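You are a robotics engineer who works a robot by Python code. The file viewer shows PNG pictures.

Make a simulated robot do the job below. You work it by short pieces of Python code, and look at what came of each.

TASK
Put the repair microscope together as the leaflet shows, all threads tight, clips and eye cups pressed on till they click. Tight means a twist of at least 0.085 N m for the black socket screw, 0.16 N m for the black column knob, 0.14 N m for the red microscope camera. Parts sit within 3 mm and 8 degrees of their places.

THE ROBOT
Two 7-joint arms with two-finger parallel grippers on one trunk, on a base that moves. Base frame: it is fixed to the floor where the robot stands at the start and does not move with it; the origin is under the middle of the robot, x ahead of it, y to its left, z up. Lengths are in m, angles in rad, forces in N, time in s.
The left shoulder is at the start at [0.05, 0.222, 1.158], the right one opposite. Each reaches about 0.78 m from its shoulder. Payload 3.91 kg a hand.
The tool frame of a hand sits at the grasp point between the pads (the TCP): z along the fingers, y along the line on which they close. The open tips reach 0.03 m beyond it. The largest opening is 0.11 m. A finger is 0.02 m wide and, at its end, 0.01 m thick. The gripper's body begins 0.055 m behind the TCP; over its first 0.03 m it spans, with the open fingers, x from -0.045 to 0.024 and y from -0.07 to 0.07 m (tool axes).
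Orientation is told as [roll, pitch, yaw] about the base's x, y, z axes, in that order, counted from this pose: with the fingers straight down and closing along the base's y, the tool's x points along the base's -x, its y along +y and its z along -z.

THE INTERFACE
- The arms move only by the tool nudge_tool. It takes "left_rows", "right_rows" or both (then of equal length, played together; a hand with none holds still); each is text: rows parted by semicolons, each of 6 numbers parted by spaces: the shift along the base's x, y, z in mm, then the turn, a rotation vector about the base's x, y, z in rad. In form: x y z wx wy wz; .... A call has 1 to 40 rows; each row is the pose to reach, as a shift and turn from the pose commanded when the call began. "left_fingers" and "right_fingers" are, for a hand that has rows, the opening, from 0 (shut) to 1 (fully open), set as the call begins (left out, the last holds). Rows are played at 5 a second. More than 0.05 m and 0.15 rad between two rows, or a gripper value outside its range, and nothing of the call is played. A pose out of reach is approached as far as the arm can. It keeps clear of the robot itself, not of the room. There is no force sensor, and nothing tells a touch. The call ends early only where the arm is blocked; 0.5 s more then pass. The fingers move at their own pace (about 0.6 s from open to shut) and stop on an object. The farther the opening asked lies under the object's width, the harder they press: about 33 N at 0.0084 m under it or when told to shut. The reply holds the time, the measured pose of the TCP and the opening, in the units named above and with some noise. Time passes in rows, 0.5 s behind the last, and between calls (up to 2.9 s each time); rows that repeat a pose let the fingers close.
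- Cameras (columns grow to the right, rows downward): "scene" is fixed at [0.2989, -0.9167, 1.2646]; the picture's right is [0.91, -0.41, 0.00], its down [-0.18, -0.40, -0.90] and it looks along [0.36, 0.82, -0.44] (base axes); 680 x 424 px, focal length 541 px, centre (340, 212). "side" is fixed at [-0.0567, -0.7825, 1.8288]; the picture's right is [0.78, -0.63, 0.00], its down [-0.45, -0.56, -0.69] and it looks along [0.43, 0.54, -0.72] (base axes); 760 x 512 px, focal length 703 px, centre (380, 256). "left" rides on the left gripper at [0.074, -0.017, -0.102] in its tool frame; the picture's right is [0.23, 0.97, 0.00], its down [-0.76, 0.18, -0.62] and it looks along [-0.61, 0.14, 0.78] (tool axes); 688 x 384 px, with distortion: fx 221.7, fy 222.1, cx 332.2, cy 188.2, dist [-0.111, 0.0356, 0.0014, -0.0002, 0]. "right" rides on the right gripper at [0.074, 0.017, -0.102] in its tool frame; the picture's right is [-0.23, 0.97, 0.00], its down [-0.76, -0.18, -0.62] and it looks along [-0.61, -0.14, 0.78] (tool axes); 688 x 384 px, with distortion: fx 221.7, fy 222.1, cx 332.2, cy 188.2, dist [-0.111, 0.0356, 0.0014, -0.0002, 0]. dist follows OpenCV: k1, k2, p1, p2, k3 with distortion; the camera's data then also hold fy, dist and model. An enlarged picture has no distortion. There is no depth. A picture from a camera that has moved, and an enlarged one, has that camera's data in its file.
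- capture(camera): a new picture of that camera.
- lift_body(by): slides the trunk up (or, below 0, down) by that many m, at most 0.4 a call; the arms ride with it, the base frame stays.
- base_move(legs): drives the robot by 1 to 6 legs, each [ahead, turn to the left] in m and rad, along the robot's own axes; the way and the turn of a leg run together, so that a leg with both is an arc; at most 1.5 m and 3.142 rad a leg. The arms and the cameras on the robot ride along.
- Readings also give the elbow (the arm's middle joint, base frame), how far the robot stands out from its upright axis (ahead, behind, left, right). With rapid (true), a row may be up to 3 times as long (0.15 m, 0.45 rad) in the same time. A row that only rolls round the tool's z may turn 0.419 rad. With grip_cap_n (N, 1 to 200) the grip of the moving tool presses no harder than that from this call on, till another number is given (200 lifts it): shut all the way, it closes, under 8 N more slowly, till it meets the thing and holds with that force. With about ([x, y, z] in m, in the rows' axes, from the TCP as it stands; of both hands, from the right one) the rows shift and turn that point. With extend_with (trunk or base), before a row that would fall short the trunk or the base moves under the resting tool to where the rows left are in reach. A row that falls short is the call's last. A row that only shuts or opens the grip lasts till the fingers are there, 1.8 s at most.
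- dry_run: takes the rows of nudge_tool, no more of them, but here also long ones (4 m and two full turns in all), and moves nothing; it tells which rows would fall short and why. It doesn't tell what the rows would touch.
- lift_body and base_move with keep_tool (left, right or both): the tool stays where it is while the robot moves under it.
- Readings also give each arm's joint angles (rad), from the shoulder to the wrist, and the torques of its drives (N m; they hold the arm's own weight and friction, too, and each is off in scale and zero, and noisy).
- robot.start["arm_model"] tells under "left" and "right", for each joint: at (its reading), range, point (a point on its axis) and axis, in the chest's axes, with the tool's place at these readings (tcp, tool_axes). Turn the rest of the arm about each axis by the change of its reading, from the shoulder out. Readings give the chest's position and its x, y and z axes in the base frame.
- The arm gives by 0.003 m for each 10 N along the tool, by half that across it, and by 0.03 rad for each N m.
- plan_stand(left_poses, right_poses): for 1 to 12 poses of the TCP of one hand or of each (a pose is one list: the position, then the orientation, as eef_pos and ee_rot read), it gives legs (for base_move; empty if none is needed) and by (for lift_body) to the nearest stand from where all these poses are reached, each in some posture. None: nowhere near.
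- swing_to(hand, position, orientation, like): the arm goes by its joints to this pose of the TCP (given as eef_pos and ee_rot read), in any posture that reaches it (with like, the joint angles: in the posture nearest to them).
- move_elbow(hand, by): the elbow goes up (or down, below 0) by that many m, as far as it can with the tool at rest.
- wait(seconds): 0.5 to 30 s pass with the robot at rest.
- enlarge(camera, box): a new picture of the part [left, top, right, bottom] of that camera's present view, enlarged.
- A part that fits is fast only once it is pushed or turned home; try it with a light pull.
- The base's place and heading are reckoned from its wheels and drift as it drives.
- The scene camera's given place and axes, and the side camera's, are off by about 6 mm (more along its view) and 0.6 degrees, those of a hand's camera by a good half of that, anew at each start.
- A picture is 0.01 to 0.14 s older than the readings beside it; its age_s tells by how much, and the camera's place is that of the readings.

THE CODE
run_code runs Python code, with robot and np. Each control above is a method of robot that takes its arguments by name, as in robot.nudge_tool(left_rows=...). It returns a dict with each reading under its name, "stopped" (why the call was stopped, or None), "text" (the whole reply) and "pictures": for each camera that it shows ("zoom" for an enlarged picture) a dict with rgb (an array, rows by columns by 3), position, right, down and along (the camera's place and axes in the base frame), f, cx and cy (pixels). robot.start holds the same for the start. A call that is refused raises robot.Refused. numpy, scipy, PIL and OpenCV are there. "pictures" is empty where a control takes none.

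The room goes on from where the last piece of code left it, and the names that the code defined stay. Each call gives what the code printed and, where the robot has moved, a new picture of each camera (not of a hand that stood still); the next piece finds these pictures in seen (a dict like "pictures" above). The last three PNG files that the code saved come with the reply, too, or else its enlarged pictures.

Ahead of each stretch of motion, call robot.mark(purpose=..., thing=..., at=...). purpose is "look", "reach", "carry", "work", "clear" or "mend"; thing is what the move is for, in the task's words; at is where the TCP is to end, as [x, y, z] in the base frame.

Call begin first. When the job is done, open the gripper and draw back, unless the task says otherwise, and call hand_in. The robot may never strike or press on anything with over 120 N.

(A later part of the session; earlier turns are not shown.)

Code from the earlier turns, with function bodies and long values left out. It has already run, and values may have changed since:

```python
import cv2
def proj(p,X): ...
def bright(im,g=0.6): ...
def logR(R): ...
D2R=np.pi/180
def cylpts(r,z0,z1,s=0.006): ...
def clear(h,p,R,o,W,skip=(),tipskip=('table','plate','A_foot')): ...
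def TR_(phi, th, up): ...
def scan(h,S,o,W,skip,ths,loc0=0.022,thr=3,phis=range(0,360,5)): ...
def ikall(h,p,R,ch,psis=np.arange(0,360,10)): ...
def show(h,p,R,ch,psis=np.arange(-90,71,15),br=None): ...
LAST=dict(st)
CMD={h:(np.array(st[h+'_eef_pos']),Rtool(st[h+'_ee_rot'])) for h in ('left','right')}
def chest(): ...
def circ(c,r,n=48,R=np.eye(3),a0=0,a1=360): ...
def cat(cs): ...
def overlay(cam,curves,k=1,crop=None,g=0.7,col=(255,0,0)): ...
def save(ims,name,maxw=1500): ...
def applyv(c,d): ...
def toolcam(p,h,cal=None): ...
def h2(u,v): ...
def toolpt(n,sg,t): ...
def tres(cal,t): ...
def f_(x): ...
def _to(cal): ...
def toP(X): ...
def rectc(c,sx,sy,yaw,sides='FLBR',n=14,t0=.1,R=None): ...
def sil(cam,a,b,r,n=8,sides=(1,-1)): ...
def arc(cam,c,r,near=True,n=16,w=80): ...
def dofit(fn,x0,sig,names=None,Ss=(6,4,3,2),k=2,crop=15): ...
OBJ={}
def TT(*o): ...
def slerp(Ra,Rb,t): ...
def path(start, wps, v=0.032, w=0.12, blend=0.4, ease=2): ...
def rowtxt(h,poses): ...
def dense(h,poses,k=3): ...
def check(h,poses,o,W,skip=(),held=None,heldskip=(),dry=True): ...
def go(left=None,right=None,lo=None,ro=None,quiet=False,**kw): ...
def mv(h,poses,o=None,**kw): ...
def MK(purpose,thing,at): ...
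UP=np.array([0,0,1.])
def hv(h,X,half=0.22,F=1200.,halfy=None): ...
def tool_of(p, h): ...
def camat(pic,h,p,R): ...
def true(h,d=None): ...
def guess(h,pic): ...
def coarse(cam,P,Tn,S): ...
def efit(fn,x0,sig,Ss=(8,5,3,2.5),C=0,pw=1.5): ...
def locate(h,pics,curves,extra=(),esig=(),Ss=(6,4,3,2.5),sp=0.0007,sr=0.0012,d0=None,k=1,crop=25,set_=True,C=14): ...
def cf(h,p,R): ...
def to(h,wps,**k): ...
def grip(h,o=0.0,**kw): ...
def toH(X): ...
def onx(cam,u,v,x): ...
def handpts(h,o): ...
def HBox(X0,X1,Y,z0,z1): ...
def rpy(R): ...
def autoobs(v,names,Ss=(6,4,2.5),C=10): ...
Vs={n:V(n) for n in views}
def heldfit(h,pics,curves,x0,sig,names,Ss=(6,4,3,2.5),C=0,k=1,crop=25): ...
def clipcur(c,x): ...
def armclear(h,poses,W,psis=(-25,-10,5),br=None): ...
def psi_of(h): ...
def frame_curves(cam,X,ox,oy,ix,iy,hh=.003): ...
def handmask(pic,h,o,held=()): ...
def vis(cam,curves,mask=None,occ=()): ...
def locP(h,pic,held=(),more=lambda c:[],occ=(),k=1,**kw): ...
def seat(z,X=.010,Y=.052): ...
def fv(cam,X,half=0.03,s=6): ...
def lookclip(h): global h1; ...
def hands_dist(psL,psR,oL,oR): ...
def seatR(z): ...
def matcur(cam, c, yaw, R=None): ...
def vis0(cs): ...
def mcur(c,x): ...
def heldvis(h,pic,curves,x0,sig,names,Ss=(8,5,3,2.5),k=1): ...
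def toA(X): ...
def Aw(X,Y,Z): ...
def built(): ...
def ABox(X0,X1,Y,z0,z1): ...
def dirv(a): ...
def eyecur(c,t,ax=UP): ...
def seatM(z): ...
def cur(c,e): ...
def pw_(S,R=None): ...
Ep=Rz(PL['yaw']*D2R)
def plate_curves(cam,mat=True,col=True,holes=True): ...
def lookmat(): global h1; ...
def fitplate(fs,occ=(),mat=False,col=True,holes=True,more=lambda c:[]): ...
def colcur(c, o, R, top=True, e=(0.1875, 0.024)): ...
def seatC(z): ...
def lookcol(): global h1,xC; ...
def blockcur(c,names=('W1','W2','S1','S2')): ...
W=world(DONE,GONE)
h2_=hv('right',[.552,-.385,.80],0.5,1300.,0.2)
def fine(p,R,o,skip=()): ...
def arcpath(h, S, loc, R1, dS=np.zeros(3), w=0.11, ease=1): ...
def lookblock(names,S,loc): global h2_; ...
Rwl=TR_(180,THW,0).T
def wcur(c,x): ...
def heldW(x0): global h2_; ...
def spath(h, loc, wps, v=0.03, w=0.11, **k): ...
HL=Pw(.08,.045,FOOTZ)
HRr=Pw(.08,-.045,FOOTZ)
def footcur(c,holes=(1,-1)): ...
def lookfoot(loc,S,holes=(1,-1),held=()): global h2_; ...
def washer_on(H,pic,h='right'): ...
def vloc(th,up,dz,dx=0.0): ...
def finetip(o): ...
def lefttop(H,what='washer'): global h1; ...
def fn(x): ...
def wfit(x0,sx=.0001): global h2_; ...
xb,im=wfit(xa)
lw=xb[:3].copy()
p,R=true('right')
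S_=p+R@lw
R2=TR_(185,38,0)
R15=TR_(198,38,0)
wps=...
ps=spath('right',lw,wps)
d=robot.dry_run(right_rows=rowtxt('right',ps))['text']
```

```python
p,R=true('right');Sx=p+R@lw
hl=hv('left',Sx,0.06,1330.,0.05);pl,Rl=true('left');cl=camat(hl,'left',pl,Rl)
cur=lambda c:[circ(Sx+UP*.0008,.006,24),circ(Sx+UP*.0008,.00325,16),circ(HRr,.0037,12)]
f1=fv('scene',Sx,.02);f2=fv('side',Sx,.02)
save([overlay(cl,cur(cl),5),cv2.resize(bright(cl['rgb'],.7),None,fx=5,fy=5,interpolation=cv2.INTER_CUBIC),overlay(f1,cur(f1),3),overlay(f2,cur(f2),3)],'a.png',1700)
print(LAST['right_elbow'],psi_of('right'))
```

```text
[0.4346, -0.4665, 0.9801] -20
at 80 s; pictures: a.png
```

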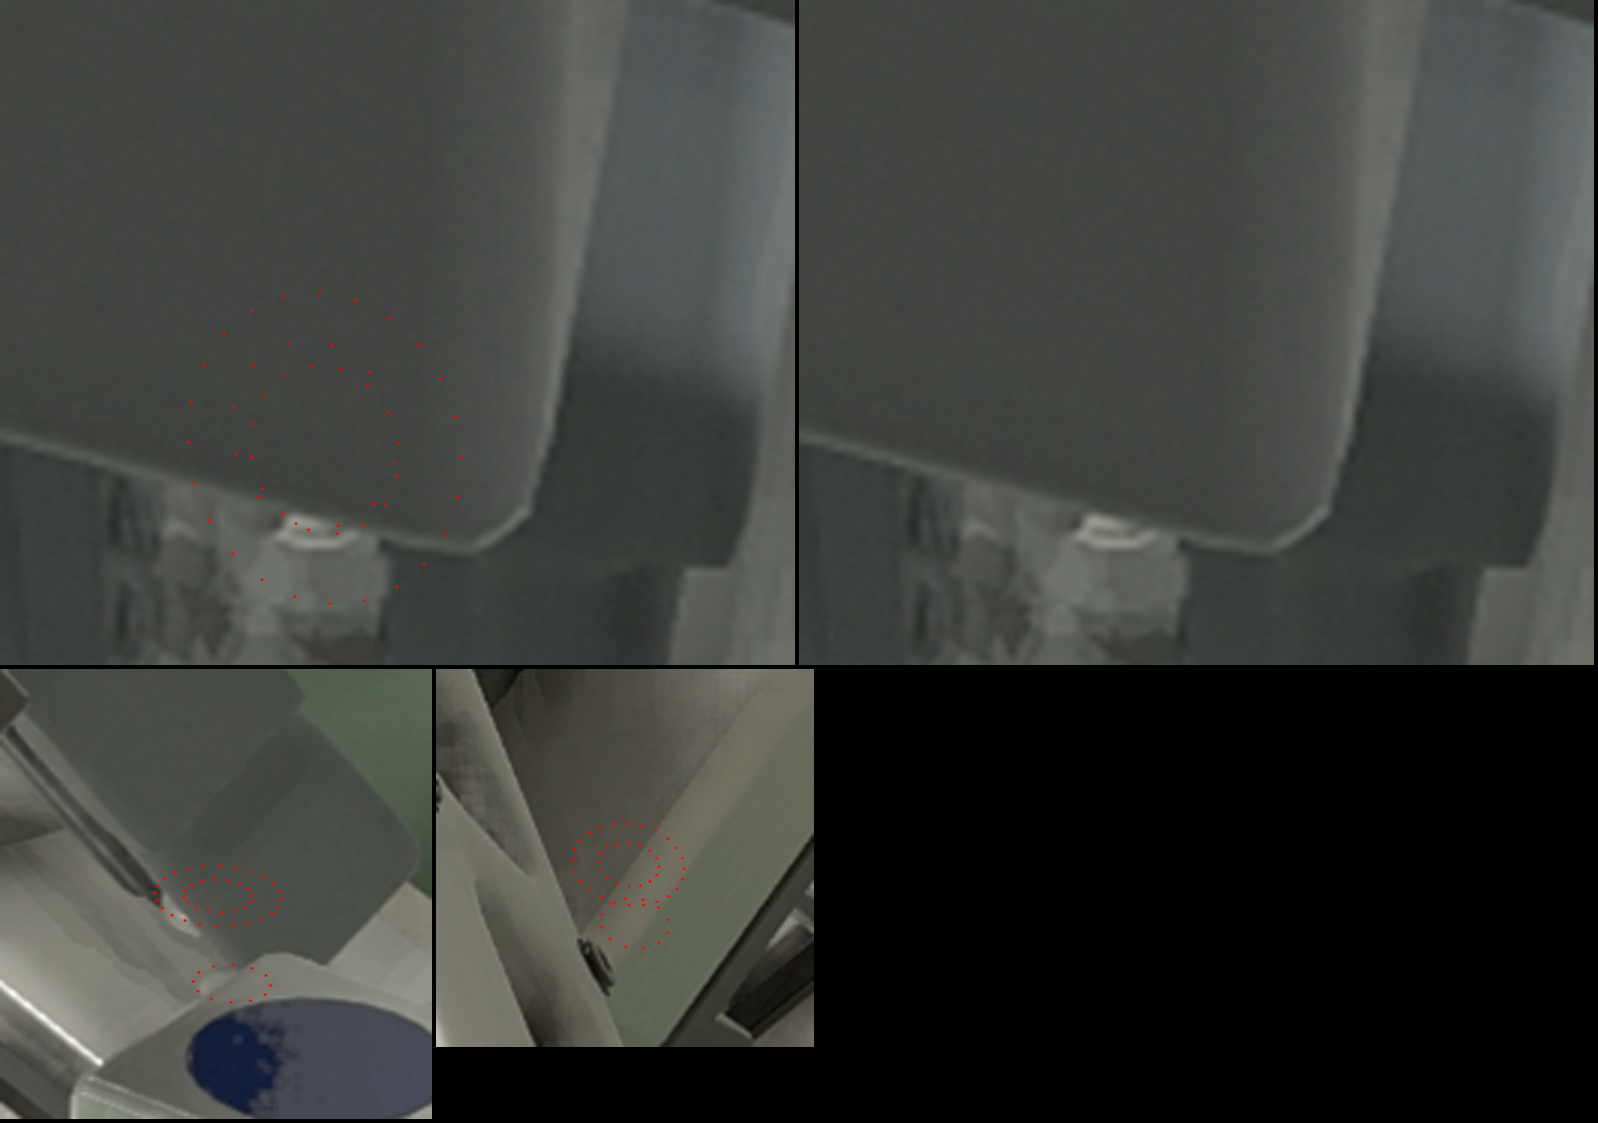

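```python
lw=np.array([.0053,0,.0294])
p,R=true('right');e=Ep.T@(p+R@lw-HRr);print(e*1000)
dv=Ep@np.array([-e[0]*.85,-e[1]*.8,-(e[2]-.0041)])
p0,R0c=CMD['right']
MK('carry','washer',p0+dv)
mv('right',[(p0+dv*[.9,.9,.5],R0c),(p0+dv,R0c)])
im=lookfoot(lw,HRr,holes=(),held=[cylpts(.007,-.001,.001)@Rwl.T+lw]);x,im2=wfit(xb);save(im+im2,'a.png')
p,R=true('right');Sx=p+R@lw
hl=hv('left',Sx,0.06,1330.,0.05);cl=camat(hl,'left',pl,Rl)
save([overlay(cl,cur(cl),5)],'b.png')
```

```text
[-0.8682  1.4041  8.644 ]
t=81.2 right pos [ 0.6953 -0.2087  0.8367] err mm [-0.4  0.6 -0. ] mrad [-0.  3. -1.] open 0.0104 q [ 0.7   0.68 -1.13  1.96  0.34 -1.31  1.08] tau [8.29, 1.65, 5.5, 3.89, -0.4, 0.36, 0.06]
right offset mm [-0.25  0.21 -0.58] mrad [-1.   2.7 -1.1] (readings [-0.   0.5 -0.3 -1.5  2.7 -0.8] ) {'inl': 0.98, 'rms': 0.22} 
part - seat, plate axes [-0.0605 -0.6808  4.4642]
{'inl': 0.74, 'rms': 0.47} x=0.0054 y=-0.0000 z=0.0293 pitch=0.0128
pixel [ 5.5584 18.4405]
at 81 s; pictures: scene, right, side, a.png, b.png
```

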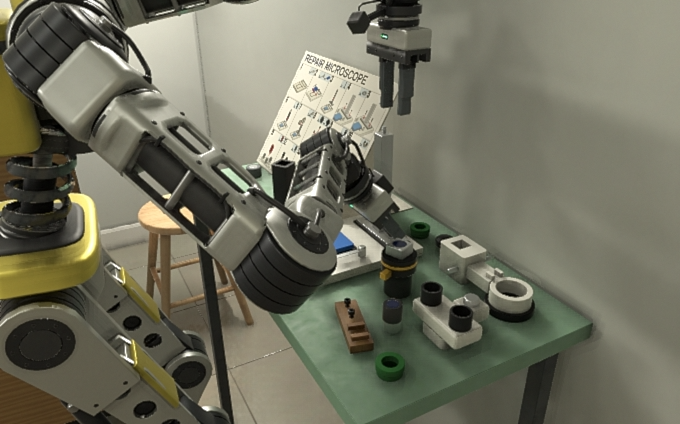

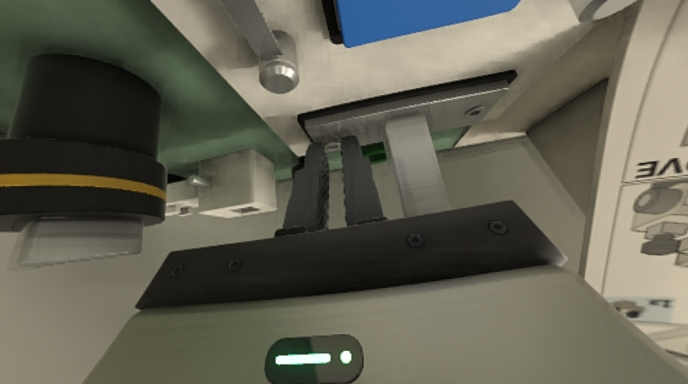

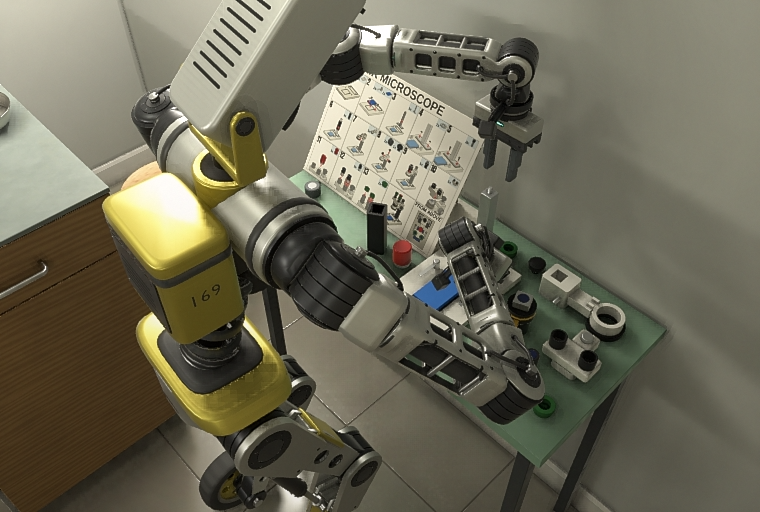

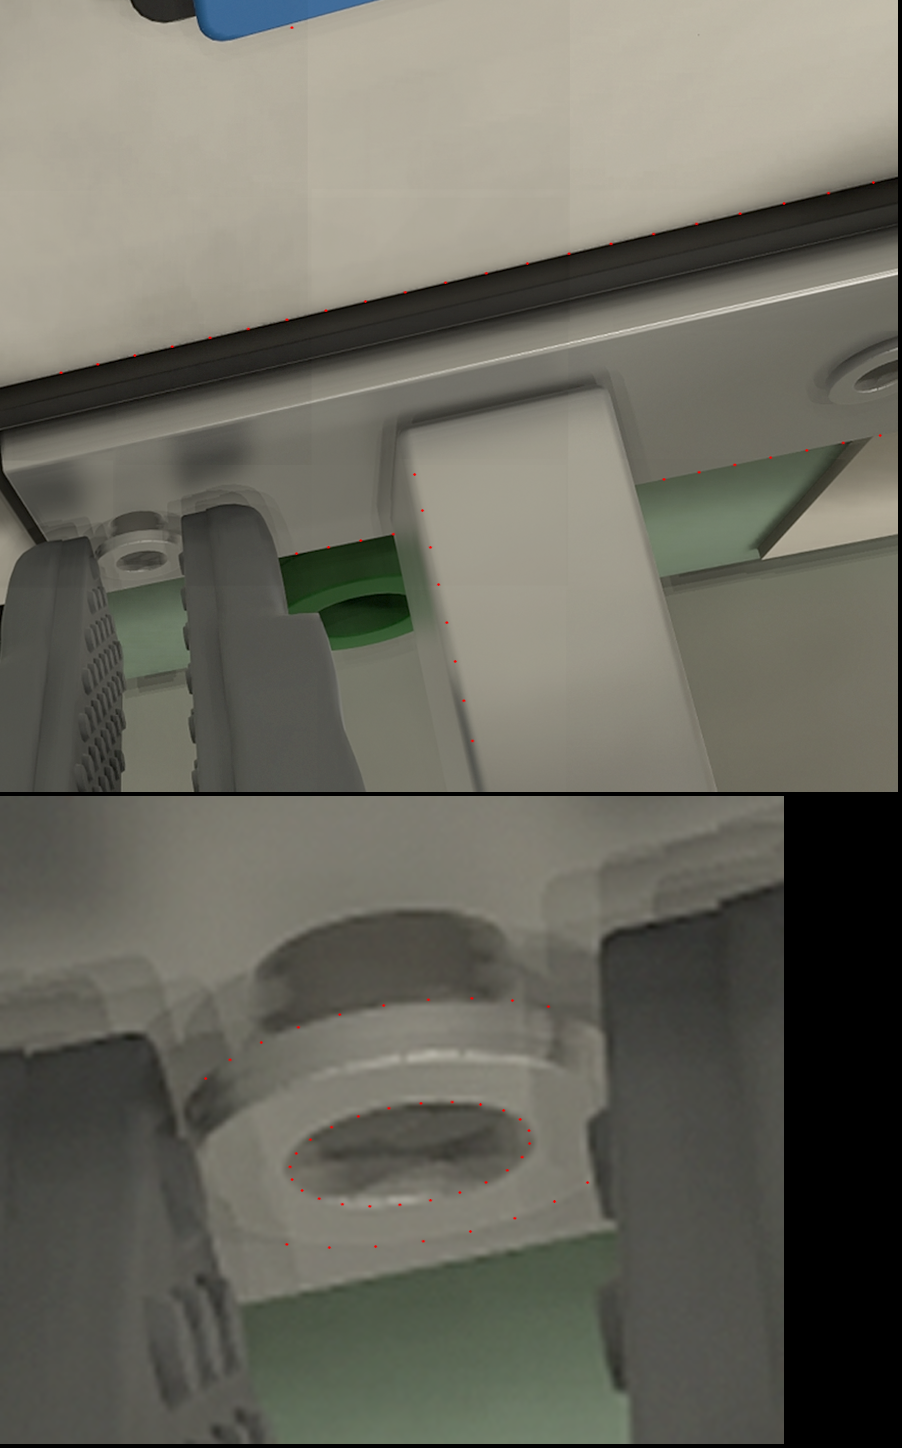

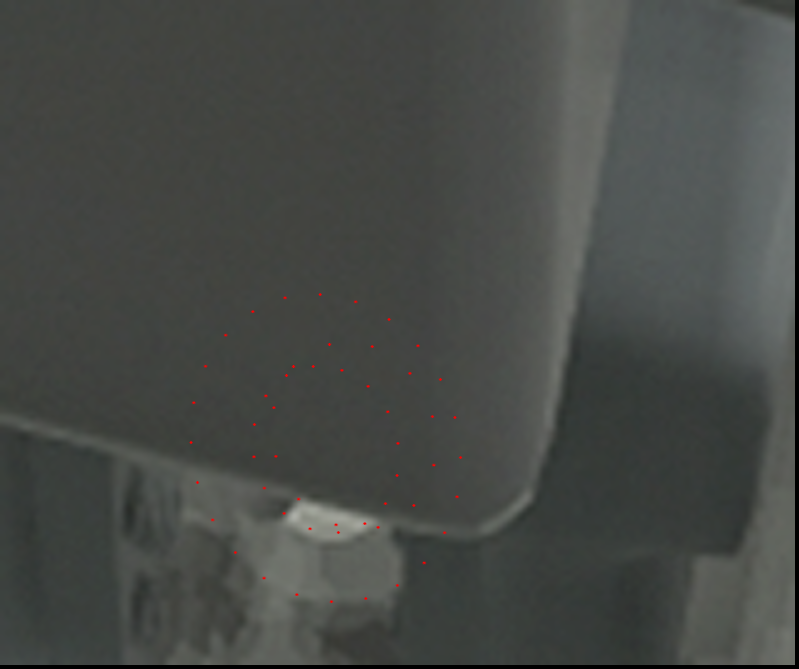

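```python
p,R=true('right');c=camat(h2_,'right',p,R)
x,im=dofit(lambda x:[(c,cat([arc(c,HRr+Ep@[x[0],x[1],0],.0034,True,20,75)]))],[0,0],[.001,.001],'dX dY',Ss=(6,4,2),k=4,crop=60)
print(x*1000, Ep.T@(p+R@lw-HRr)*1000);save(im,'a.png')
```

```text
{'inl': 1.0, 'rms': 0.44} dX=-0.0005 dY=-0.0007
[-0.5125 -0.6739] [-0.0605 -0.6808  4.4642]
at 81 s; pictures: a.png
```

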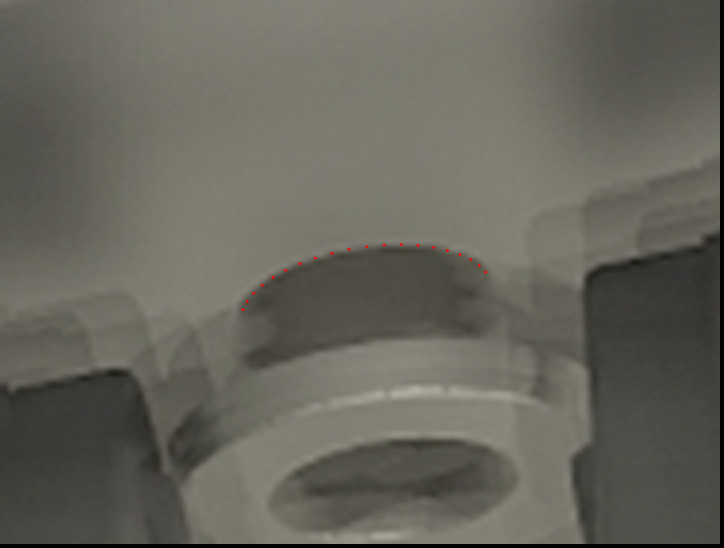

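```python
p0,R0c=CMD['right']
MK('carry','washer',p0-UP*.001)
mv('right',[(p0-UP*.001,R0c)])
MK('clear','washer',p0-UP*.001)
grip('right',.0165)
im=lookfoot(lw,HRr,holes=())
hz=hv('right',HRr,0.12,1330.,0.1);x,im2=washer_on(HRr,hz);print(x*1000);save(im2,'a.png')
hl=hv('left',HRr,0.06,1330.,0.05);cl=camat(hl,'left',pl,Rl);Sx=HRr+UP*.0008
save([overlay(cl,cur(cl),5)],'b.png')
```

```text
t=81.6 right pos [ 0.6959 -0.2094  0.8354] err mm [ 0.2 -0.1 -0.3] mrad [-1.  2. -2.] open 0.0104 q [ 0.7   0.68 -1.13  1.95  0.34 -1.31  1.08] tau [7.61, 1.53, 5.36, 3.72, -0.35, 0.36, 0.09]
t=82.2 right pos [ 0.6958 -0.2093  0.8354] err mm [ 0.1  0.  -0.3] mrad [-1.  2. -2.] open 0.0166 q [ 0.7   0.68 -1.13  1.95  0.33 -1.31  1.08] tau [8.23, 2.23, 5.38, 4.12, -0.33, 0.25, 0.09]
right offset mm [-0.32  1.31 -0.6 ] mrad [-1.4  2.4 -1.3] (readings [-0.   0.4 -0.2 -1.9  2.3 -1.1] ) {'inl': 0.86, 'rms': 0.25} 
part - seat, plate axes [-0.0285  0.4042  3.457 ]
{'inl': 0.91, 'rms': 0.53} dX=-0.0003 dY=0.0003
[-0.2733  0.312 ]
at 82 s; pictures: scene, right, side, a.png, b.png
```

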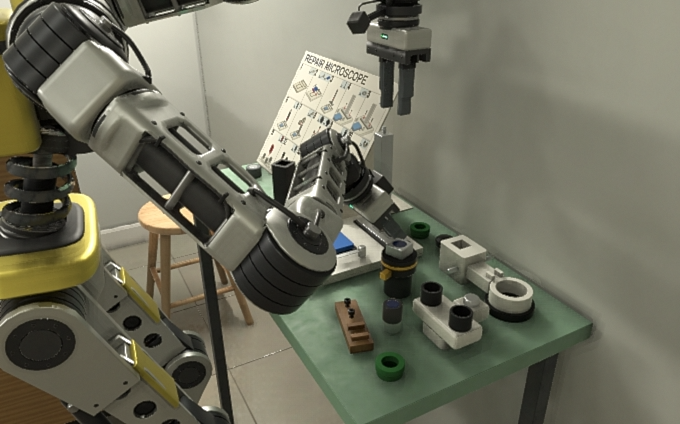

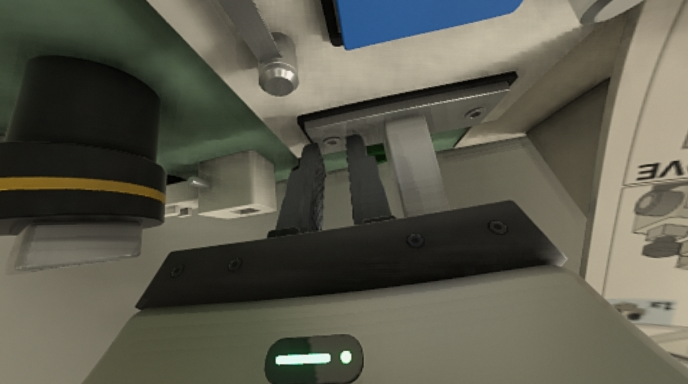

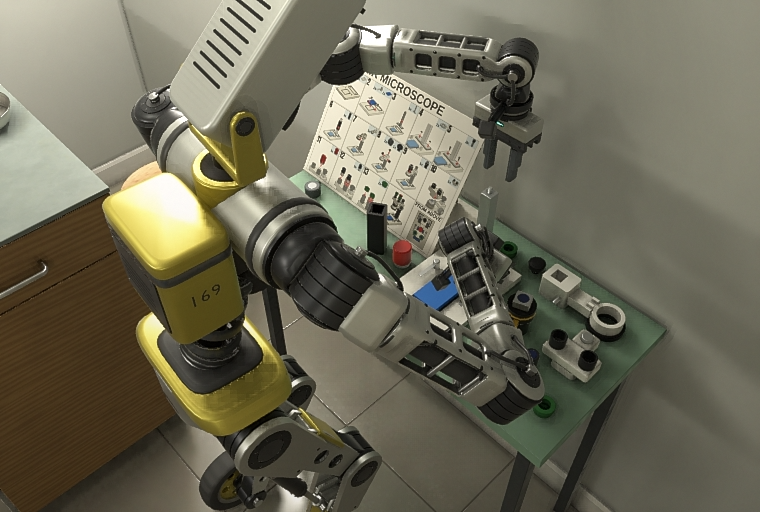

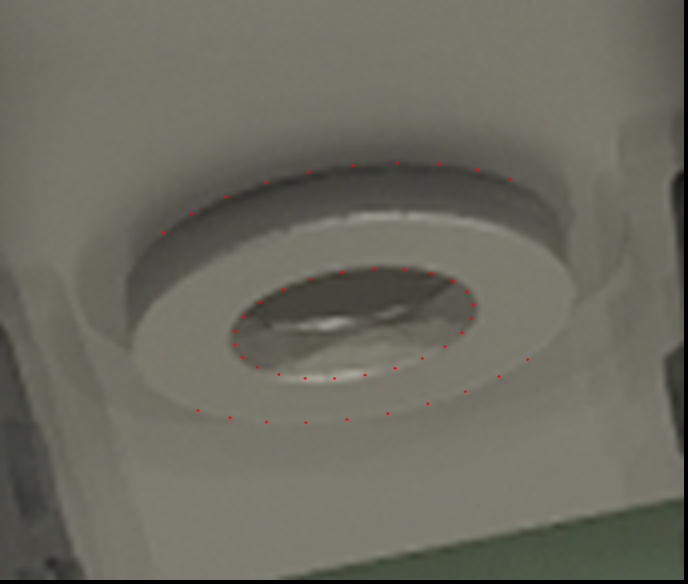

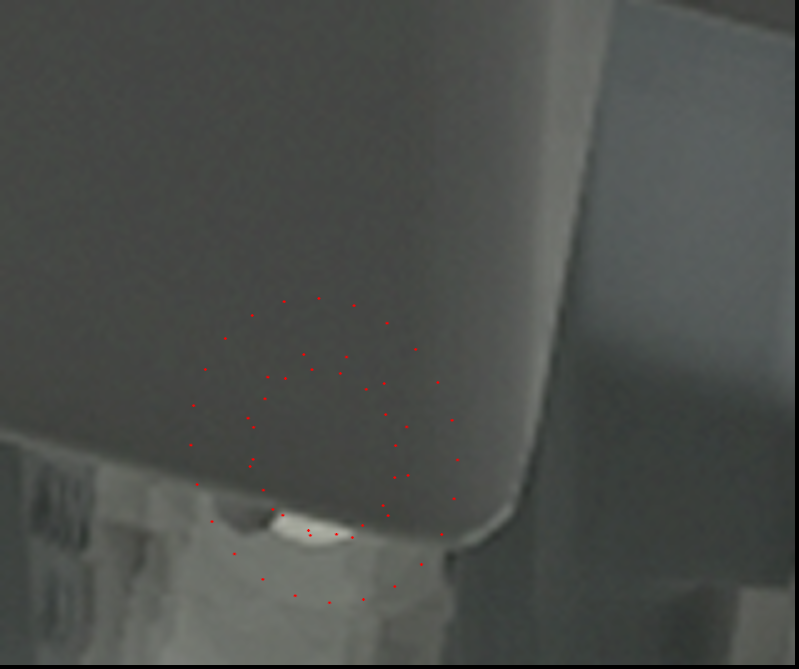

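```python
ims=[]
for k in ('mS1','mS2','mS3','mD1','mD2','hl1','h1','mD3','mD4','mS4'):
    c=Vs[k];u,v=proj(c,[.45,.105,.782]);H_,W_=c['rgb'].shape[:2]
    print(k,round(u),round(v),W_,H_)
    if 0<u<W_ and 0<v<H_:
        s=int(c['f']*.08/np.linalg.norm(c['position']-[.45,.105,.782]));ims.append(bright(c['rgb'][max(0,int(v)-s):int(v)+s,max(0,int(u)-s):int(u)+s],.7))
save(ims,'a.png')
for H in (HRr,HL):
    print(H);scan('right',H+UP*.006,.016,W,(),(25,30,35,40,45,50,55,60),loc0=.026)
```

```text
mS1 210 670 1020 990
mS2 -660 130 1350 1230
mS3 -210 70 1080 660
mD1 590 664 1200 960
mD2 -550 304 1500 1380
hl1 1094 93 1574 712
h1 79 -391 1300 840
mD3 950 1324 1380 1620
mD4 -520 334 810 570
mS4 720 1120 960 1200
[ 0.7092 -0.2074  0.8052]
up 25 [(195, 260)] (np.float64(12.8), 'cam', 'A_column', 245)
up 30 [(185, 305)] (np.float64(11.9), 'body', 'zoom', 245)
up 35 [(175, 220), (240, 250), (270, 320)] (np.float64(13.6), 'tip', 'A_column', 300)
up 40 [(170, 200), (215, 215), (275, 275), (290, 315)] (np.float64(14.1), 'tip', 'A_column', 300)
up 45 [(160, 195), (295, 310)] (np.float64(14.6), 'tip', 'A_column', 300)
up 50 [(165, 195), (295, 305)] (np.float64(12.6), 'body', 'armblk', 300)
up 55 [(165, 195), (295, 305)] (np.float64(12.0), 'finger', 'A_column', 190)
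up 60 [(165, 195)] (np.float64(12.8), 'finger', 'A_column', 190)
down 25 [(195, 345)] (np.float64(20.5), 'tip', 'A_column', 275)
down 30 [(185, 330)] (np.float64(14.8), 'body', 'zoom', 280)
down 35 [(175, 230), (275, 320)] (np.float64(13.6), 'tip', 'A_column', 300)
down 40 [(170, 200), (215, 230), (270, 275), (290, 315)] (np.float64(14.1), 'tip', 'A_column', 300)
down 45 [(160, 195), (225, 230), (295, 310)] (np.float64(11.4), 'finger', 'A_column', 190)
down 50 [(165, 195)] (np.float64(11.7), 'finger', 'A_column', 190)
down 55 [(175, 195)] (np.float64(7.6), 'cam', 'A_mat', 190)
down 60 [] (np.float64(1.2), 'cam', 'armbar', 290)
[ 0.7014 -0.1177  0.8052]
up 25 [] (np.float64(-0.3), 'cam', 'A_column', 180)
up 30 [] (np.float64(-0.3), 'cam', 'A_column', 190)
up 35 [] (np.float64(1.1), 'finger', 'leaf', 160)
up 40 [(170, 175)] (np.float64(6.0), 'cam', 'A_column', 175)
up 45 [(170, 195)] (np.float64(10.8), 'finger', 'A_column', 185)
up 50 [(170, 205)] (np.float64(10.8), 'finger', 'A_column', 185)
up 55 [(170, 205)] (np.float64(10.8), 'finger', 'A_column', 185)
up 60 [(170, 205)] (np.float64(11.0), 'finger', 'A_column', 185)
down 25 [(175, 175)] (np.float64(4.8), 'body', 'A_column', 175)
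down 30 [(170, 185)] (np.float64(8.7), 'body', 'A_column', 180)
down 35 [(165, 195)] (np.float64(10.9), 'finger', 'leaf', 180)
down 40 [(170, 200)] (np.float64(10.8), 'finger', 'A_column', 185)
down 45 [(170, 210)] (np.float64(10.8), 'finger', 'A_column', 185)
down 50 [(170, 205)] (np.float64(10.8), 'finger', 'A_column', 185)
down 55 [(170, 200)] (np.float64(10.8), 'finger', 'A_column', 185)
down 60 [(170, 170)] (np.float64(3.4), 'finger', 'leaf', 170)
at 82 s; pictures: a.png
```

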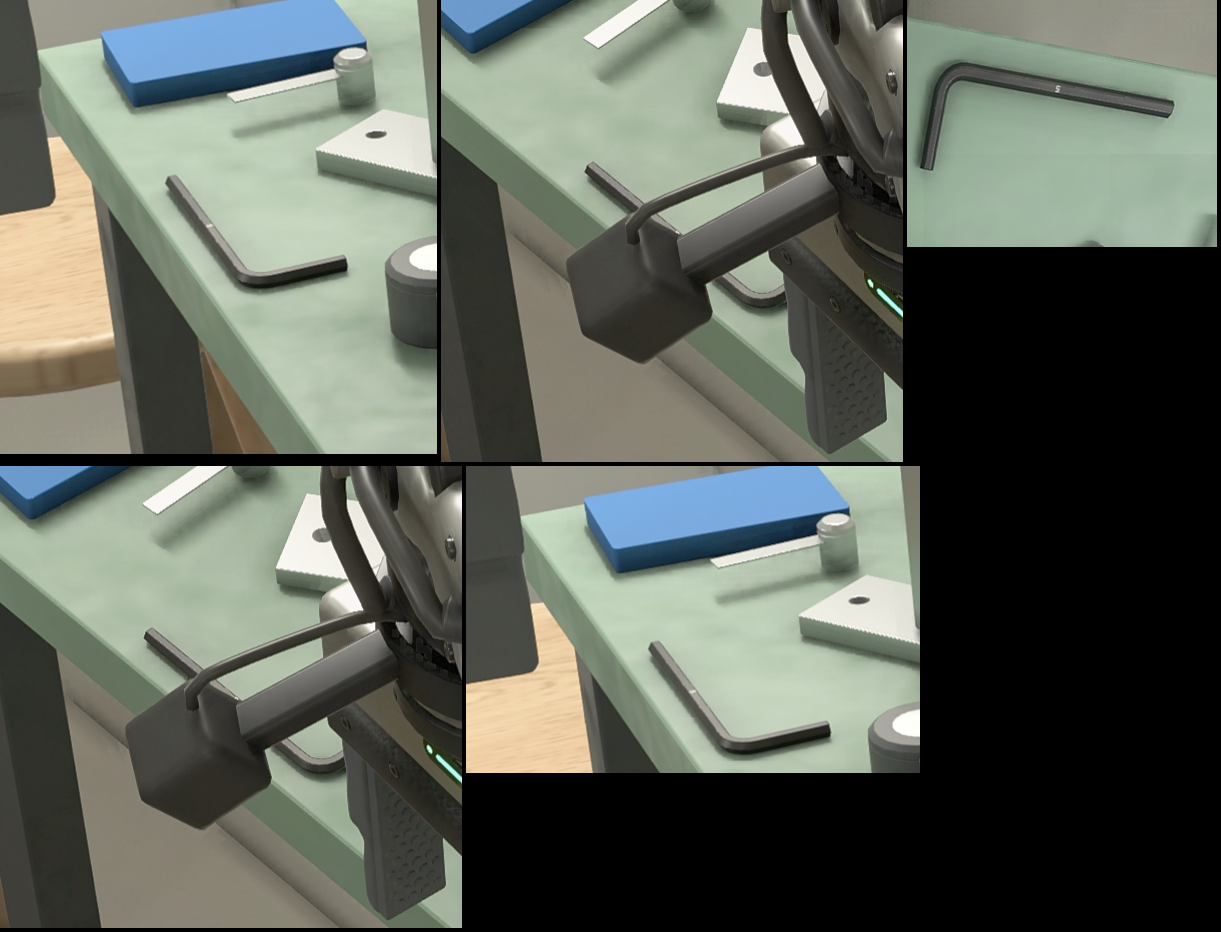

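```python
THS=28;locS=vloc(THS,0,.006,.0015);print(locS)
S1=OBJ['S1'][:3].copy();S2=OBJ['S2'][:3].copy()
for phi in (230,245,259):
    R=TR_(phi,THS,0);p=S1-R@locS;print(phi,clear('right',p,R,.018,W,skip=('scr1',)),fine(p,R,.018,('S1','W1','W2')));show('right',p,R,chest(),[-25,-10,5,20],br=-1)
TOPR=HRr+UP*.0086
for dz in (0,.012):
  for phi in range(190,335,10):
    R=TR_(phi,THS,0);p=TOPR+UP*dz-R@locS
    sol=[a for a in ikall('right',p,R,chest(),[-20,0,20]) if a[3][5]<0]
    print(dz,phi,clear('right',p,R,.016,W),[(round(float(a[0]),2),a[1],a[2],round(float(a[3][6]),2)) for a in sol],end=' ');hands_dist([CMD['left']],[(p,R)],.04,.016)
```

```text
[0.0059 0.     0.0254]
230 (np.float64(4.4), 'tip', 'scr2') {'r1': 31.0, 'r2': 10.1, 'S2': 3.8}
   0.34 4 -24 [-0.4   1.18 -0.02  2.17  1.19 -0.97 -0.36] [ 0.25 -0.57  1.05]
   0.34 4 -9 [-0.28  1.41 -0.26  2.17  1.24 -0.75 -0.26] [ 0.28 -0.59  1.1 ]
245 (np.float64(6.4), 'tip', 'scr2') {'r1': 35.0, 'r2': 14.4, 'S2': 5.8}
   0.43 4 -24 [-0.28  1.18 -0.09  2.09  1.37 -1.06 -0.72] [ 0.26 -0.57  1.04]
   0.43 4 -9 [-0.07  1.4  -0.42  2.09  1.48 -0.83 -0.68] [ 0.29 -0.59  1.1 ]
   0.19 3 4 [ 1.75  1.46 -2.37  2.09  1.59 -0.6  -0.67] [ 0.32 -0.59  1.15]
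259 (np.float64(7.8), 'tip', 'block') {'r1': 38.9, 'r2': 17.5, 'S2': 9.0}
   0.51 4 -24 [-0.12  1.18 -0.2   2.    1.49 -1.17 -1.  ] [ 0.28 -0.57  1.04]
   0.51 4 -9 [ 0.18  1.38 -0.64  2.    1.62 -0.95 -1.  ] [ 0.3  -0.59  1.09]
   0.42 3 4 [ 1.56  1.43 -2.14  2.    1.79 -0.73 -1.04] [ 0.33 -0.59  1.15]
0 190 (np.float64(3.4), 'body', 'A_column') [(0.65, 4, -20, 0.9), (0.65, 4, 0, 1.13), (0.55, 3, 20, 1.36)] hand to hand mm 65 row 1
0 200 (np.float64(9.3), 'body', 'A_column') [(0.65, 4, -20, 0.69), (0.65, 4, 0, 0.92), (0.53, 3, 20, 1.15)] hand to hand mm 66 row 1
0 210 (np.float64(10.1), 'tip', 'A_column') [(0.67, 4, -20, 0.47), (0.67, 4, 0, 0.68), (0.52, 3, 20, 0.9)] hand to hand mm 67 row 1
0 220 (np.float64(9.3), 'tip', 'A_column') [(0.71, 4, -20, 0.23), (0.71, 4, 0, 0.41), (0.51, 3, 20, 0.6)] hand to hand mm 68 row 1
0 230 (np.float64(9.3), 'tip', 'A_column') [(0.76, 4, -20, -0.01), (0.76, 4, 0, 0.13), (0.5, 3, 20, 0.25)] hand to hand mm 68 row 1
0 240 (np.float64(10.0), 'tip', 'A_column') [(0.82, 4, -20, -0.27), (0.82, 4, 0, -0.17), (0.5, 3, 20, -0.13)] hand to hand mm 67 row 1
0 250 (np.float64(11.4), 'tip', 'A_column') [(0.87, 6, -20, -0.51), (0.89, 4, 0, -0.46), (0.51, 3, 20, -0.49)] hand to hand mm 67 row 1
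0 260 (np.float64(13.7), 'tip', 'A_column') [(0.83, 6, -20, -0.74), (0.96, 4, 0, -0.73), (0.52, 3, 20, -0.81)] hand to hand mm 66 row 1
0 270 (np.float64(16.6), 'tip', 'A_column') [(0.76, 6, -20, -0.96), (0.99, 3, 0, -0.98), (0.54, 3, 20, -1.08)] hand to hand mm 65 row 1
0 280 (np.float64(16.6), 'tip', 'A_column') [(0.68, 6, -20, -1.17), (0.9, 6, 0, -1.2), (0.55, 3, 20, -1.31)] hand to hand mm 63 row 1
0 290 (np.float64(13.7), 'tip', 'A_column') [(0.6, 6, -20, -1.37), (0.81, 6, 0, -1.4), (0.57, 3, 20, -1.51)] hand to hand mm 60 row 1
0 300 (np.float64(11.4), 'tip', 'A_column') [(0.51, 6, -20, -1.55), (0.71, 6, 0, -1.59), (0.59, 3, 20, -1.69)] hand to hand mm 56 row 1
0 310 (np.float64(10.0), 'tip', 'A_column') [(0.43, 6, -20, -1.74), (0.61, 6, 0, -1.77), (0.6, 3, 20, -1.86)] hand to hand mm 52 row 1
0 320 (np.float64(9.3), 'tip', 'A_column') [(0.35, 6, -20, -1.92), (0.52, 6, 0, -1.94), (0.61, 3, 20, -2.02)] hand to hand mm 46 row 1
0 330 (np.float64(9.3), 'tip', 'A_column') [(0.28, 6, -20, -2.09), (0.44, 6, 0, -2.11), (0.58, 6, 20, -2.18)] hand to hand mm 40 row 1
0.012 190 (np.float64(3.4), 'body', 'A_column') [(0.63, 4, -20, 0.9), (0.63, 4, 0, 1.13), (0.55, 3, 20, 1.36)] hand to hand mm 61 row 1
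0.012 200 (np.float64(9.3), 'body', 'A_column') [(0.63, 4, -20, 0.7), (0.63, 4, 0, 0.92), (0.53, 3, 20, 1.14)] hand to hand mm 63 row 1
0.012 210 (np.float64(10.1), 'tip', 'A_column') [(0.65, 4, -20, 0.48), (0.65, 4, 0, 0.68), (0.51, 3, 20, 0.89)] hand to hand mm 65 row 1
0.012 220 (np.float64(9.3), 'tip', 'A_column') [(0.69, 4, -20, 0.24), (0.69, 4, 0, 0.42), (0.5, 3, 20, 0.59)] hand to hand mm 66 row 1
0.012 230 (np.float64(9.3), 'tip', 'A_column') [(0.74, 4, -20, -0.0), (0.74, 4, 0, 0.13), (0.5, 3, 20, 0.25)] hand to hand mm 66 row 1
0.012 240 (np.float64(10.0), 'tip', 'A_column') [(0.8, 4, -20, -0.25), (0.8, 4, 0, -0.16), (0.5, 3, 20, -0.13)] hand to hand mm 66 row 1
0.012 250 (np.float64(11.4), 'tip', 'A_column') [(0.85, 6, -20, -0.49), (0.87, 4, 0, -0.45), (0.51, 3, 20, -0.48)] hand to hand mm 65 row 1
0.012 260 (np.float64(13.7), 'tip', 'A_column') [(0.81, 6, -20, -0.73), (0.94, 4, 0, -0.72), (0.52, 3, 20, -0.8)] hand to hand mm 64 row 1
0.012 270 (np.float64(16.6), 'tip', 'A_column') [(0.74, 6, -20, -0.95), (0.98, 6, 0, -0.96), (0.53, 3, 20, -1.07)] hand to hand mm 63 row 1
0.012 280 (np.float64(16.6), 'tip', 'A_column') [(0.66, 6, -20, -1.15), (0.89, 6, 0, -1.18), (0.55, 3, 20, -1.29)] hand to hand mm 62 row 1
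0.012 290 (np.float64(13.7), 'tip', 'A_column') [(0.58, 6, -20, -1.35), (0.79, 6, 0, -1.38), (0.57, 3, 20, -1.49)] hand to hand mm 58 row 1
0.012 300 (np.float64(11.4), 'tip', 'A_column') [(0.5, 6, -20, -1.53), (0.69, 6, 0, -1.57), (0.58, 3, 20, -1.67)] hand to hand mm 54 row 1
0.012 310 (np.float64(10.0), 'tip', 'A_column') [(0.41, 6, -20, -1.71), (0.6, 6, 0, -1.75), (0.6, 3, 20, -1.84)] hand to hand mm 49 row 1
0.012 320 (np.float64(9.3), 'tip', 'A_column') [(0.33, 6, -20, -1.89), (0.51, 6, 0, -1.92), (0.61, 3, 20, -2.0)] hand to hand mm 43 row 1
0.012 330 (np.float64(9.3), 'tip', 'A_column') [(0.26, 6, -20, -2.07), (0.42, 6, 0, -2.09), (0.57, 6, 20, -2.16)] hand to hand mm 38 row 1
at 82 s; pictures: none, as the robot has not moved
```

```python
p,R=true('right');S_=p+R@locS
RS=TR_(255,THS,0)
wps=[(S_+Ep@[-.014,0,.022],R),([0.635,-0.225,0.848],TR_(200,34,0)),([0.575,-0.315,0.84],TR_(245,THS,0)),(S1+UP*.028,RS),(S1+UP*.011,RS)]
ps=spath('right',locS,wps)
d=robot.dry_run(right_rows=rowtxt('right',ps))['text'];print(d,len(ps))
cl_=[clear('right',p,R_,.018,W) for p,R_ in dense('right',ps,2)];print([(float(a[0]),a[2]) for a in cl_])
armclear('right',ps,W)
```

```text
every row is in reach 15
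[(10.5, 'A_column'), (10.6, 'A_column'), (11.2, 'A_column'), (14.5, 'A_column'), (17.7, 'A_column'), (25.6, 'A_column'), (24.3, 'A_clipR'), (25.0, 'A_clipR'), (26.1, 'A_clipR'), (28.0, 'A_clipR'), (30.0, 'zoom'), (26.7, 'zoom'), (23.6, 'zoom'), (21.3, 'zoom'), (19.4, 'zoom'), (18.4, 'zoom'), (17.8, 'zoom'), (18.0, 'zoom'), (18.2, 'zoom'), (19.1, 'zoom'), (20.9, 'zoom'), (23.4, 'zoom'), (26.7, 'zoom'), (30.6, 'scr2'), (27.3, 'scr2'), (26.2, 'scr1'), (19.6, 'scr1'), (14.0, 'scr1'), (10.5, 'scr1'), (7.2, 'scr1')]
arm {-25: ((78, 'A_column', 0), (0.24, 4, 5)), -10: ((78, 'A_column', 0), (0.24, 4, 5)), 5: ((78, 'A_column', 0), (0.19, 3, 13))}
at 82 s; pictures: scene, side
```

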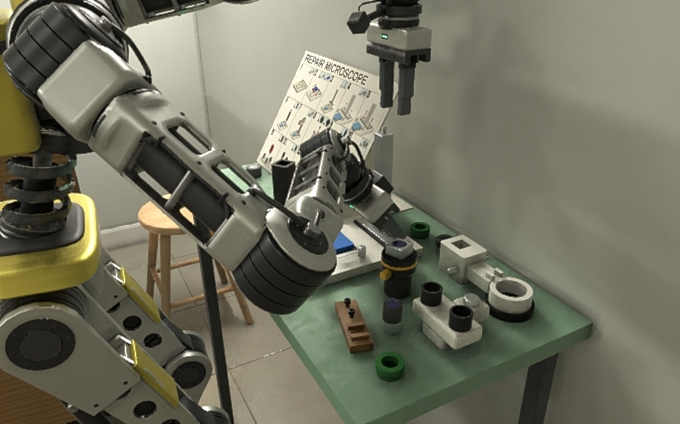

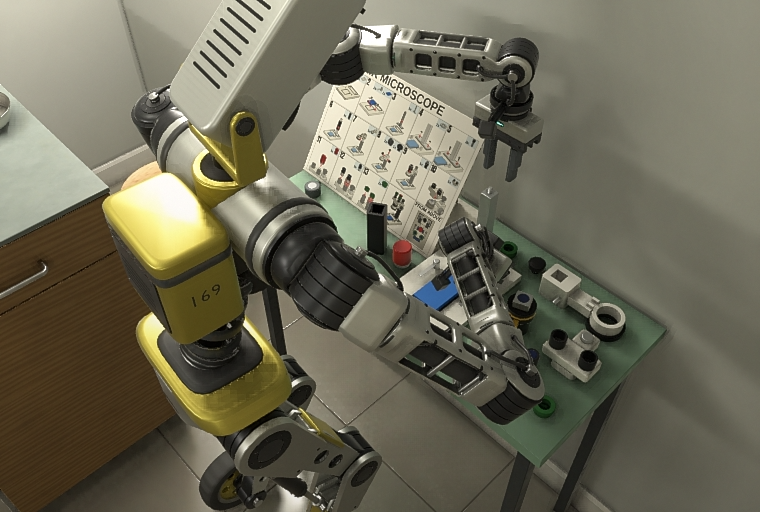

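```python
MK('reach','black socket screw',S1-RS@locS)
mv('right',ps,.018,grip_cap_n=200)
h2_=hv('right',S1,0.2,1330.,0.2)
p,R=true('right',guess('right',h2_));c=camat(h2_,'right',p,R)
def scrcur(c,t,ax=UP,shank=.012,top=True):
    a=ax;e1=np.cross([0,1,0],a);e1/=np.linalg.norm(e1);Rr=np.array([e1,np.cross(a,e1),a]).T
    d=(c['position']-t)@Rr;az=np.arctan2(d[1],d[0])/D2R
    o=[sil(c,t-a*.001,t-a*.0062,.00485,6)]
    if top: o+=[circ(t-a*.0003,.0046,10,Rr,az+120,az+240)]
    o+=[circ(t-a*.007,.00485,10,Rr,az-70,az+70)]
    if shank: o+=[sil(c,t-a*.0105,t-a*shank,.0029,6)]
    return o
save([overlay(c,scrcur(c,S1,shank=.013)+scrcur(c,S2,shank=.013),2)],'a.png')
c1,im=lefttop(HRr);save(im+[overlay(c1,[circ(HRr+UP*.0016,.006,16),circ(HRr+UP*.0016,.00325,12)],5,25),overlay(c1,[circ(HL+UP*.0016,.006,16),circ(HL+UP*.0016,.00325,12)],5,25)],'b.png')
```

```text
t=85.7 right pos [ 0.5565 -0.3679  0.8404] err mm [-0.8 -1.3 -0.6] mrad [ 3.  2. -2.] open 0.018 q [ 0.65  1.48 -1.15  2.04  1.69 -0.83 -0.93] tau [4.14, 7.05, 5.52, 2.47, 0.32, 0.34, 0.13]
left offset mm [ 1.14 -0.82  0.49] mrad [1.1 4.9 5.3] (readings [ 1.4 -1.3  2.   0.9  4.8  5.3] ) {'inl': 0.85, 'rms': 0.37}
at 86 s; pictures: scene, right, side, a.png, b.png
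```

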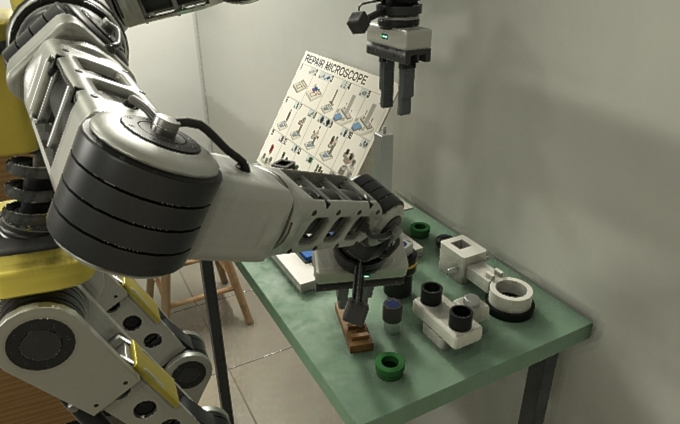

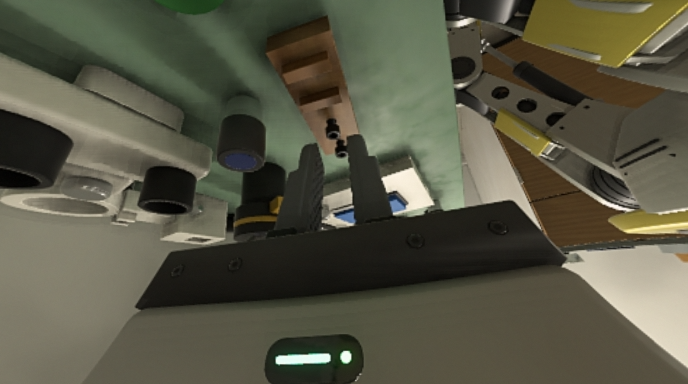

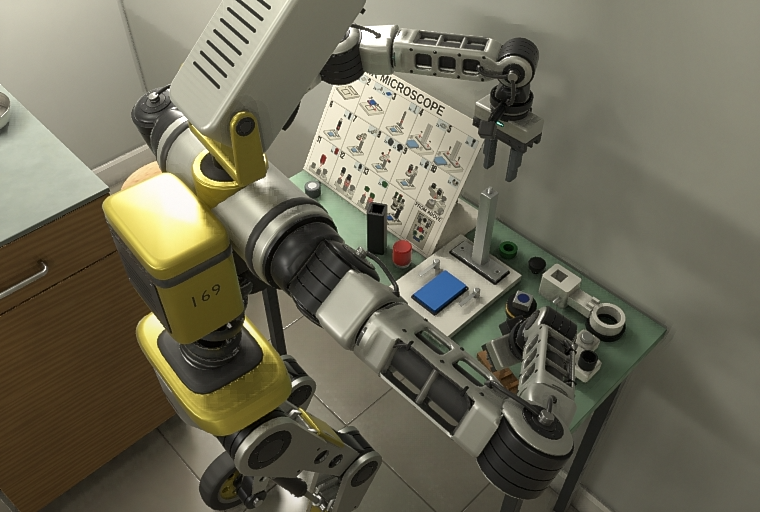

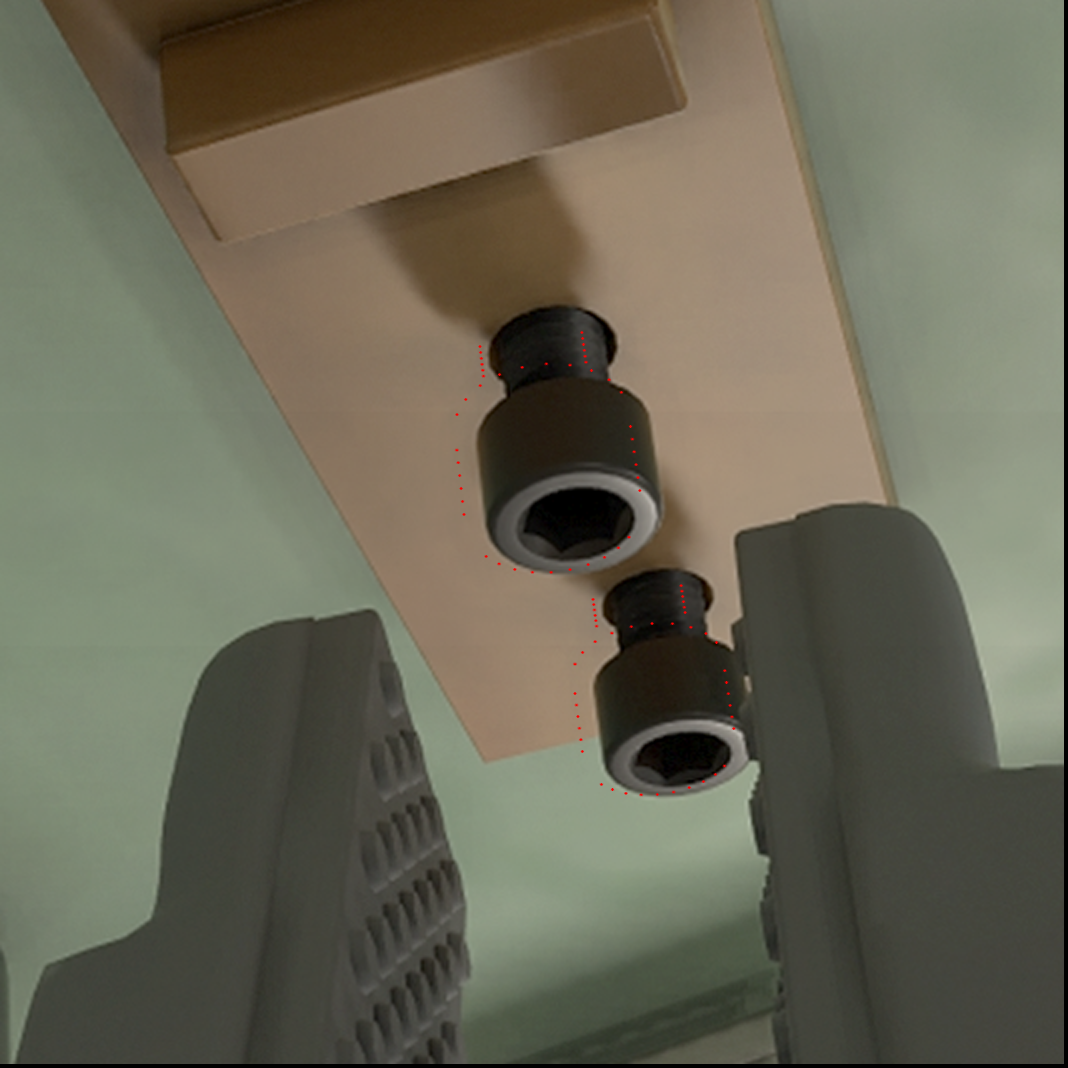

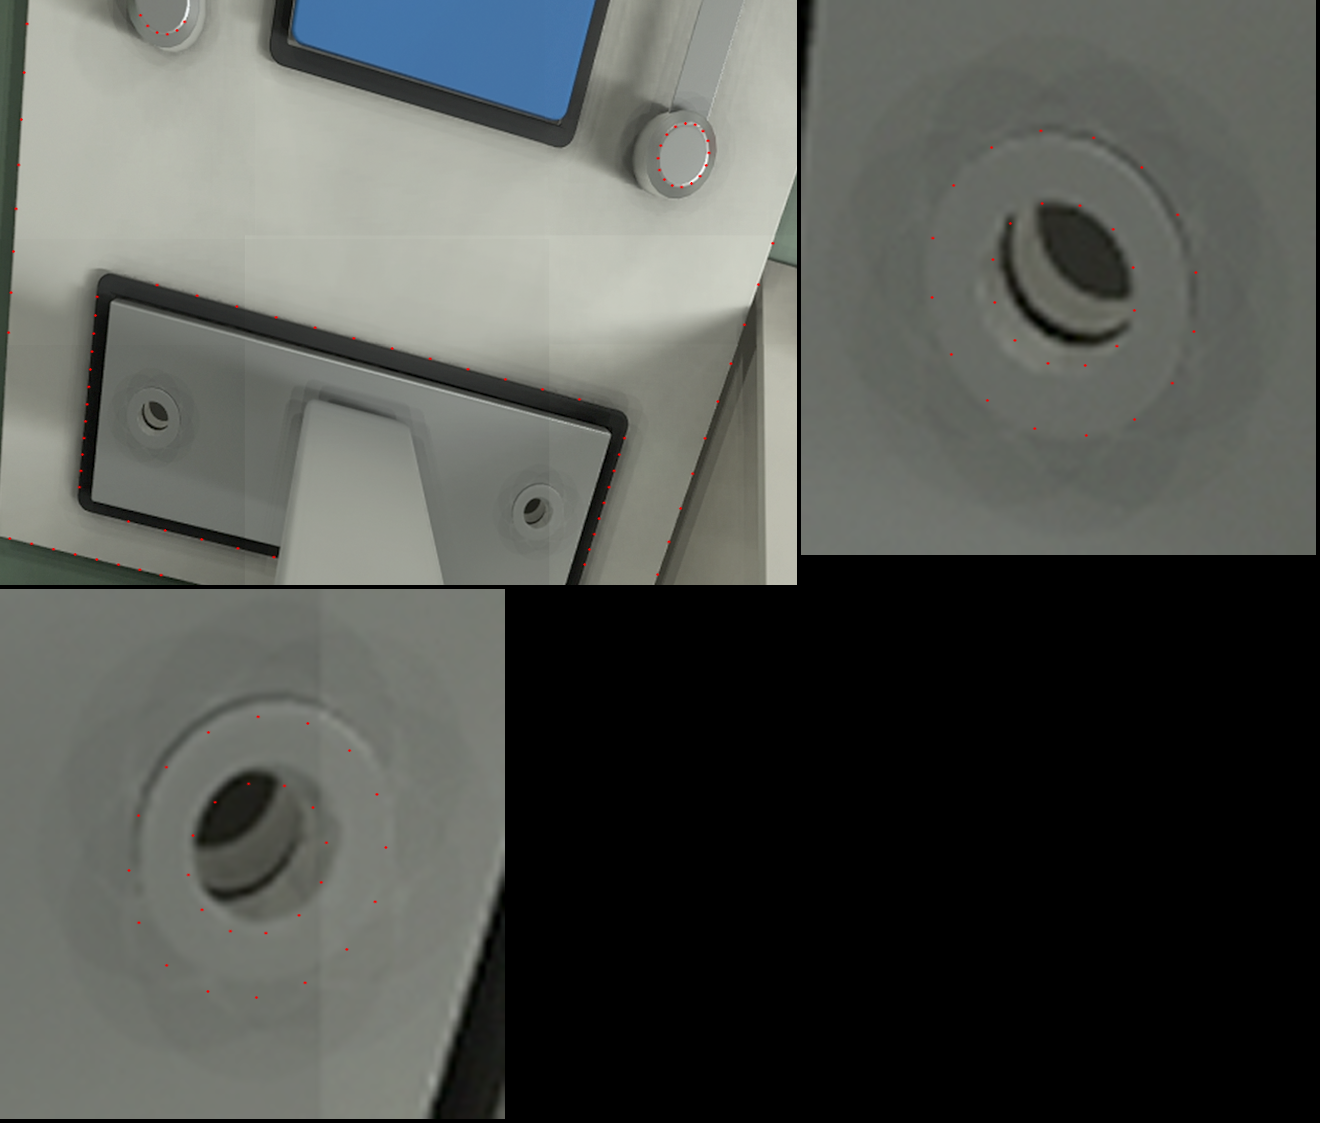

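```python
def scrcur(c,t,ax=UP,shank=.012,top=True,r=.00485,hh=.0065,s0=.0105):
    a=ax;e1=np.cross([0,1,0],a);e1/=np.linalg.norm(e1);Rr=np.array([e1,np.cross(a,e1),a]).T
    d=(c['position']-t)@Rr;az=np.arctan2(d[1],d[0])/D2R
    o=[sil(c,t-a*.001,t-a*(hh-.0005),r,6)]
    if top: o+=[circ(t-a*.0004,r-.0001,10,Rr,az+120,az+240)]
    o+=[circ(t-a*hh,r,5,Rr,az-80,az-45),circ(t-a*hh,r,5,Rr,az+45,az+80)]
    if shank: o+=[sil(c,t-a*s0,t-a*shank,.0029,6)]
    return o
e,im=locate('right',h2_,lambda c,e:scrcur(c,S1,shank=0,r=e[0],hh=e[1])+scrcur(c,S2,shank=0,r=e[0],hh=e[1])[1:],[.00485,.0065],[.0003,.001],k=3,crop=30)
save(im,'a.png');p,R=true('right');print((p+R@locS-S1)*1000, logR(R@RS.T))
```

```text
right offset mm [ 0.29 -0.8  -1.44] mrad [1.6 1.2 0. ] (readings [-0.8 -0.5 -1.1  1.8  1.3  0.3] ) {'inl': 0.94, 'rms': 0.35} [0.0048 0.0062]
[ 0.6336 -2.0272 10.182 ] [ 0.003  -0.0012  0.0013]
at 86 s; pictures: a.png
```

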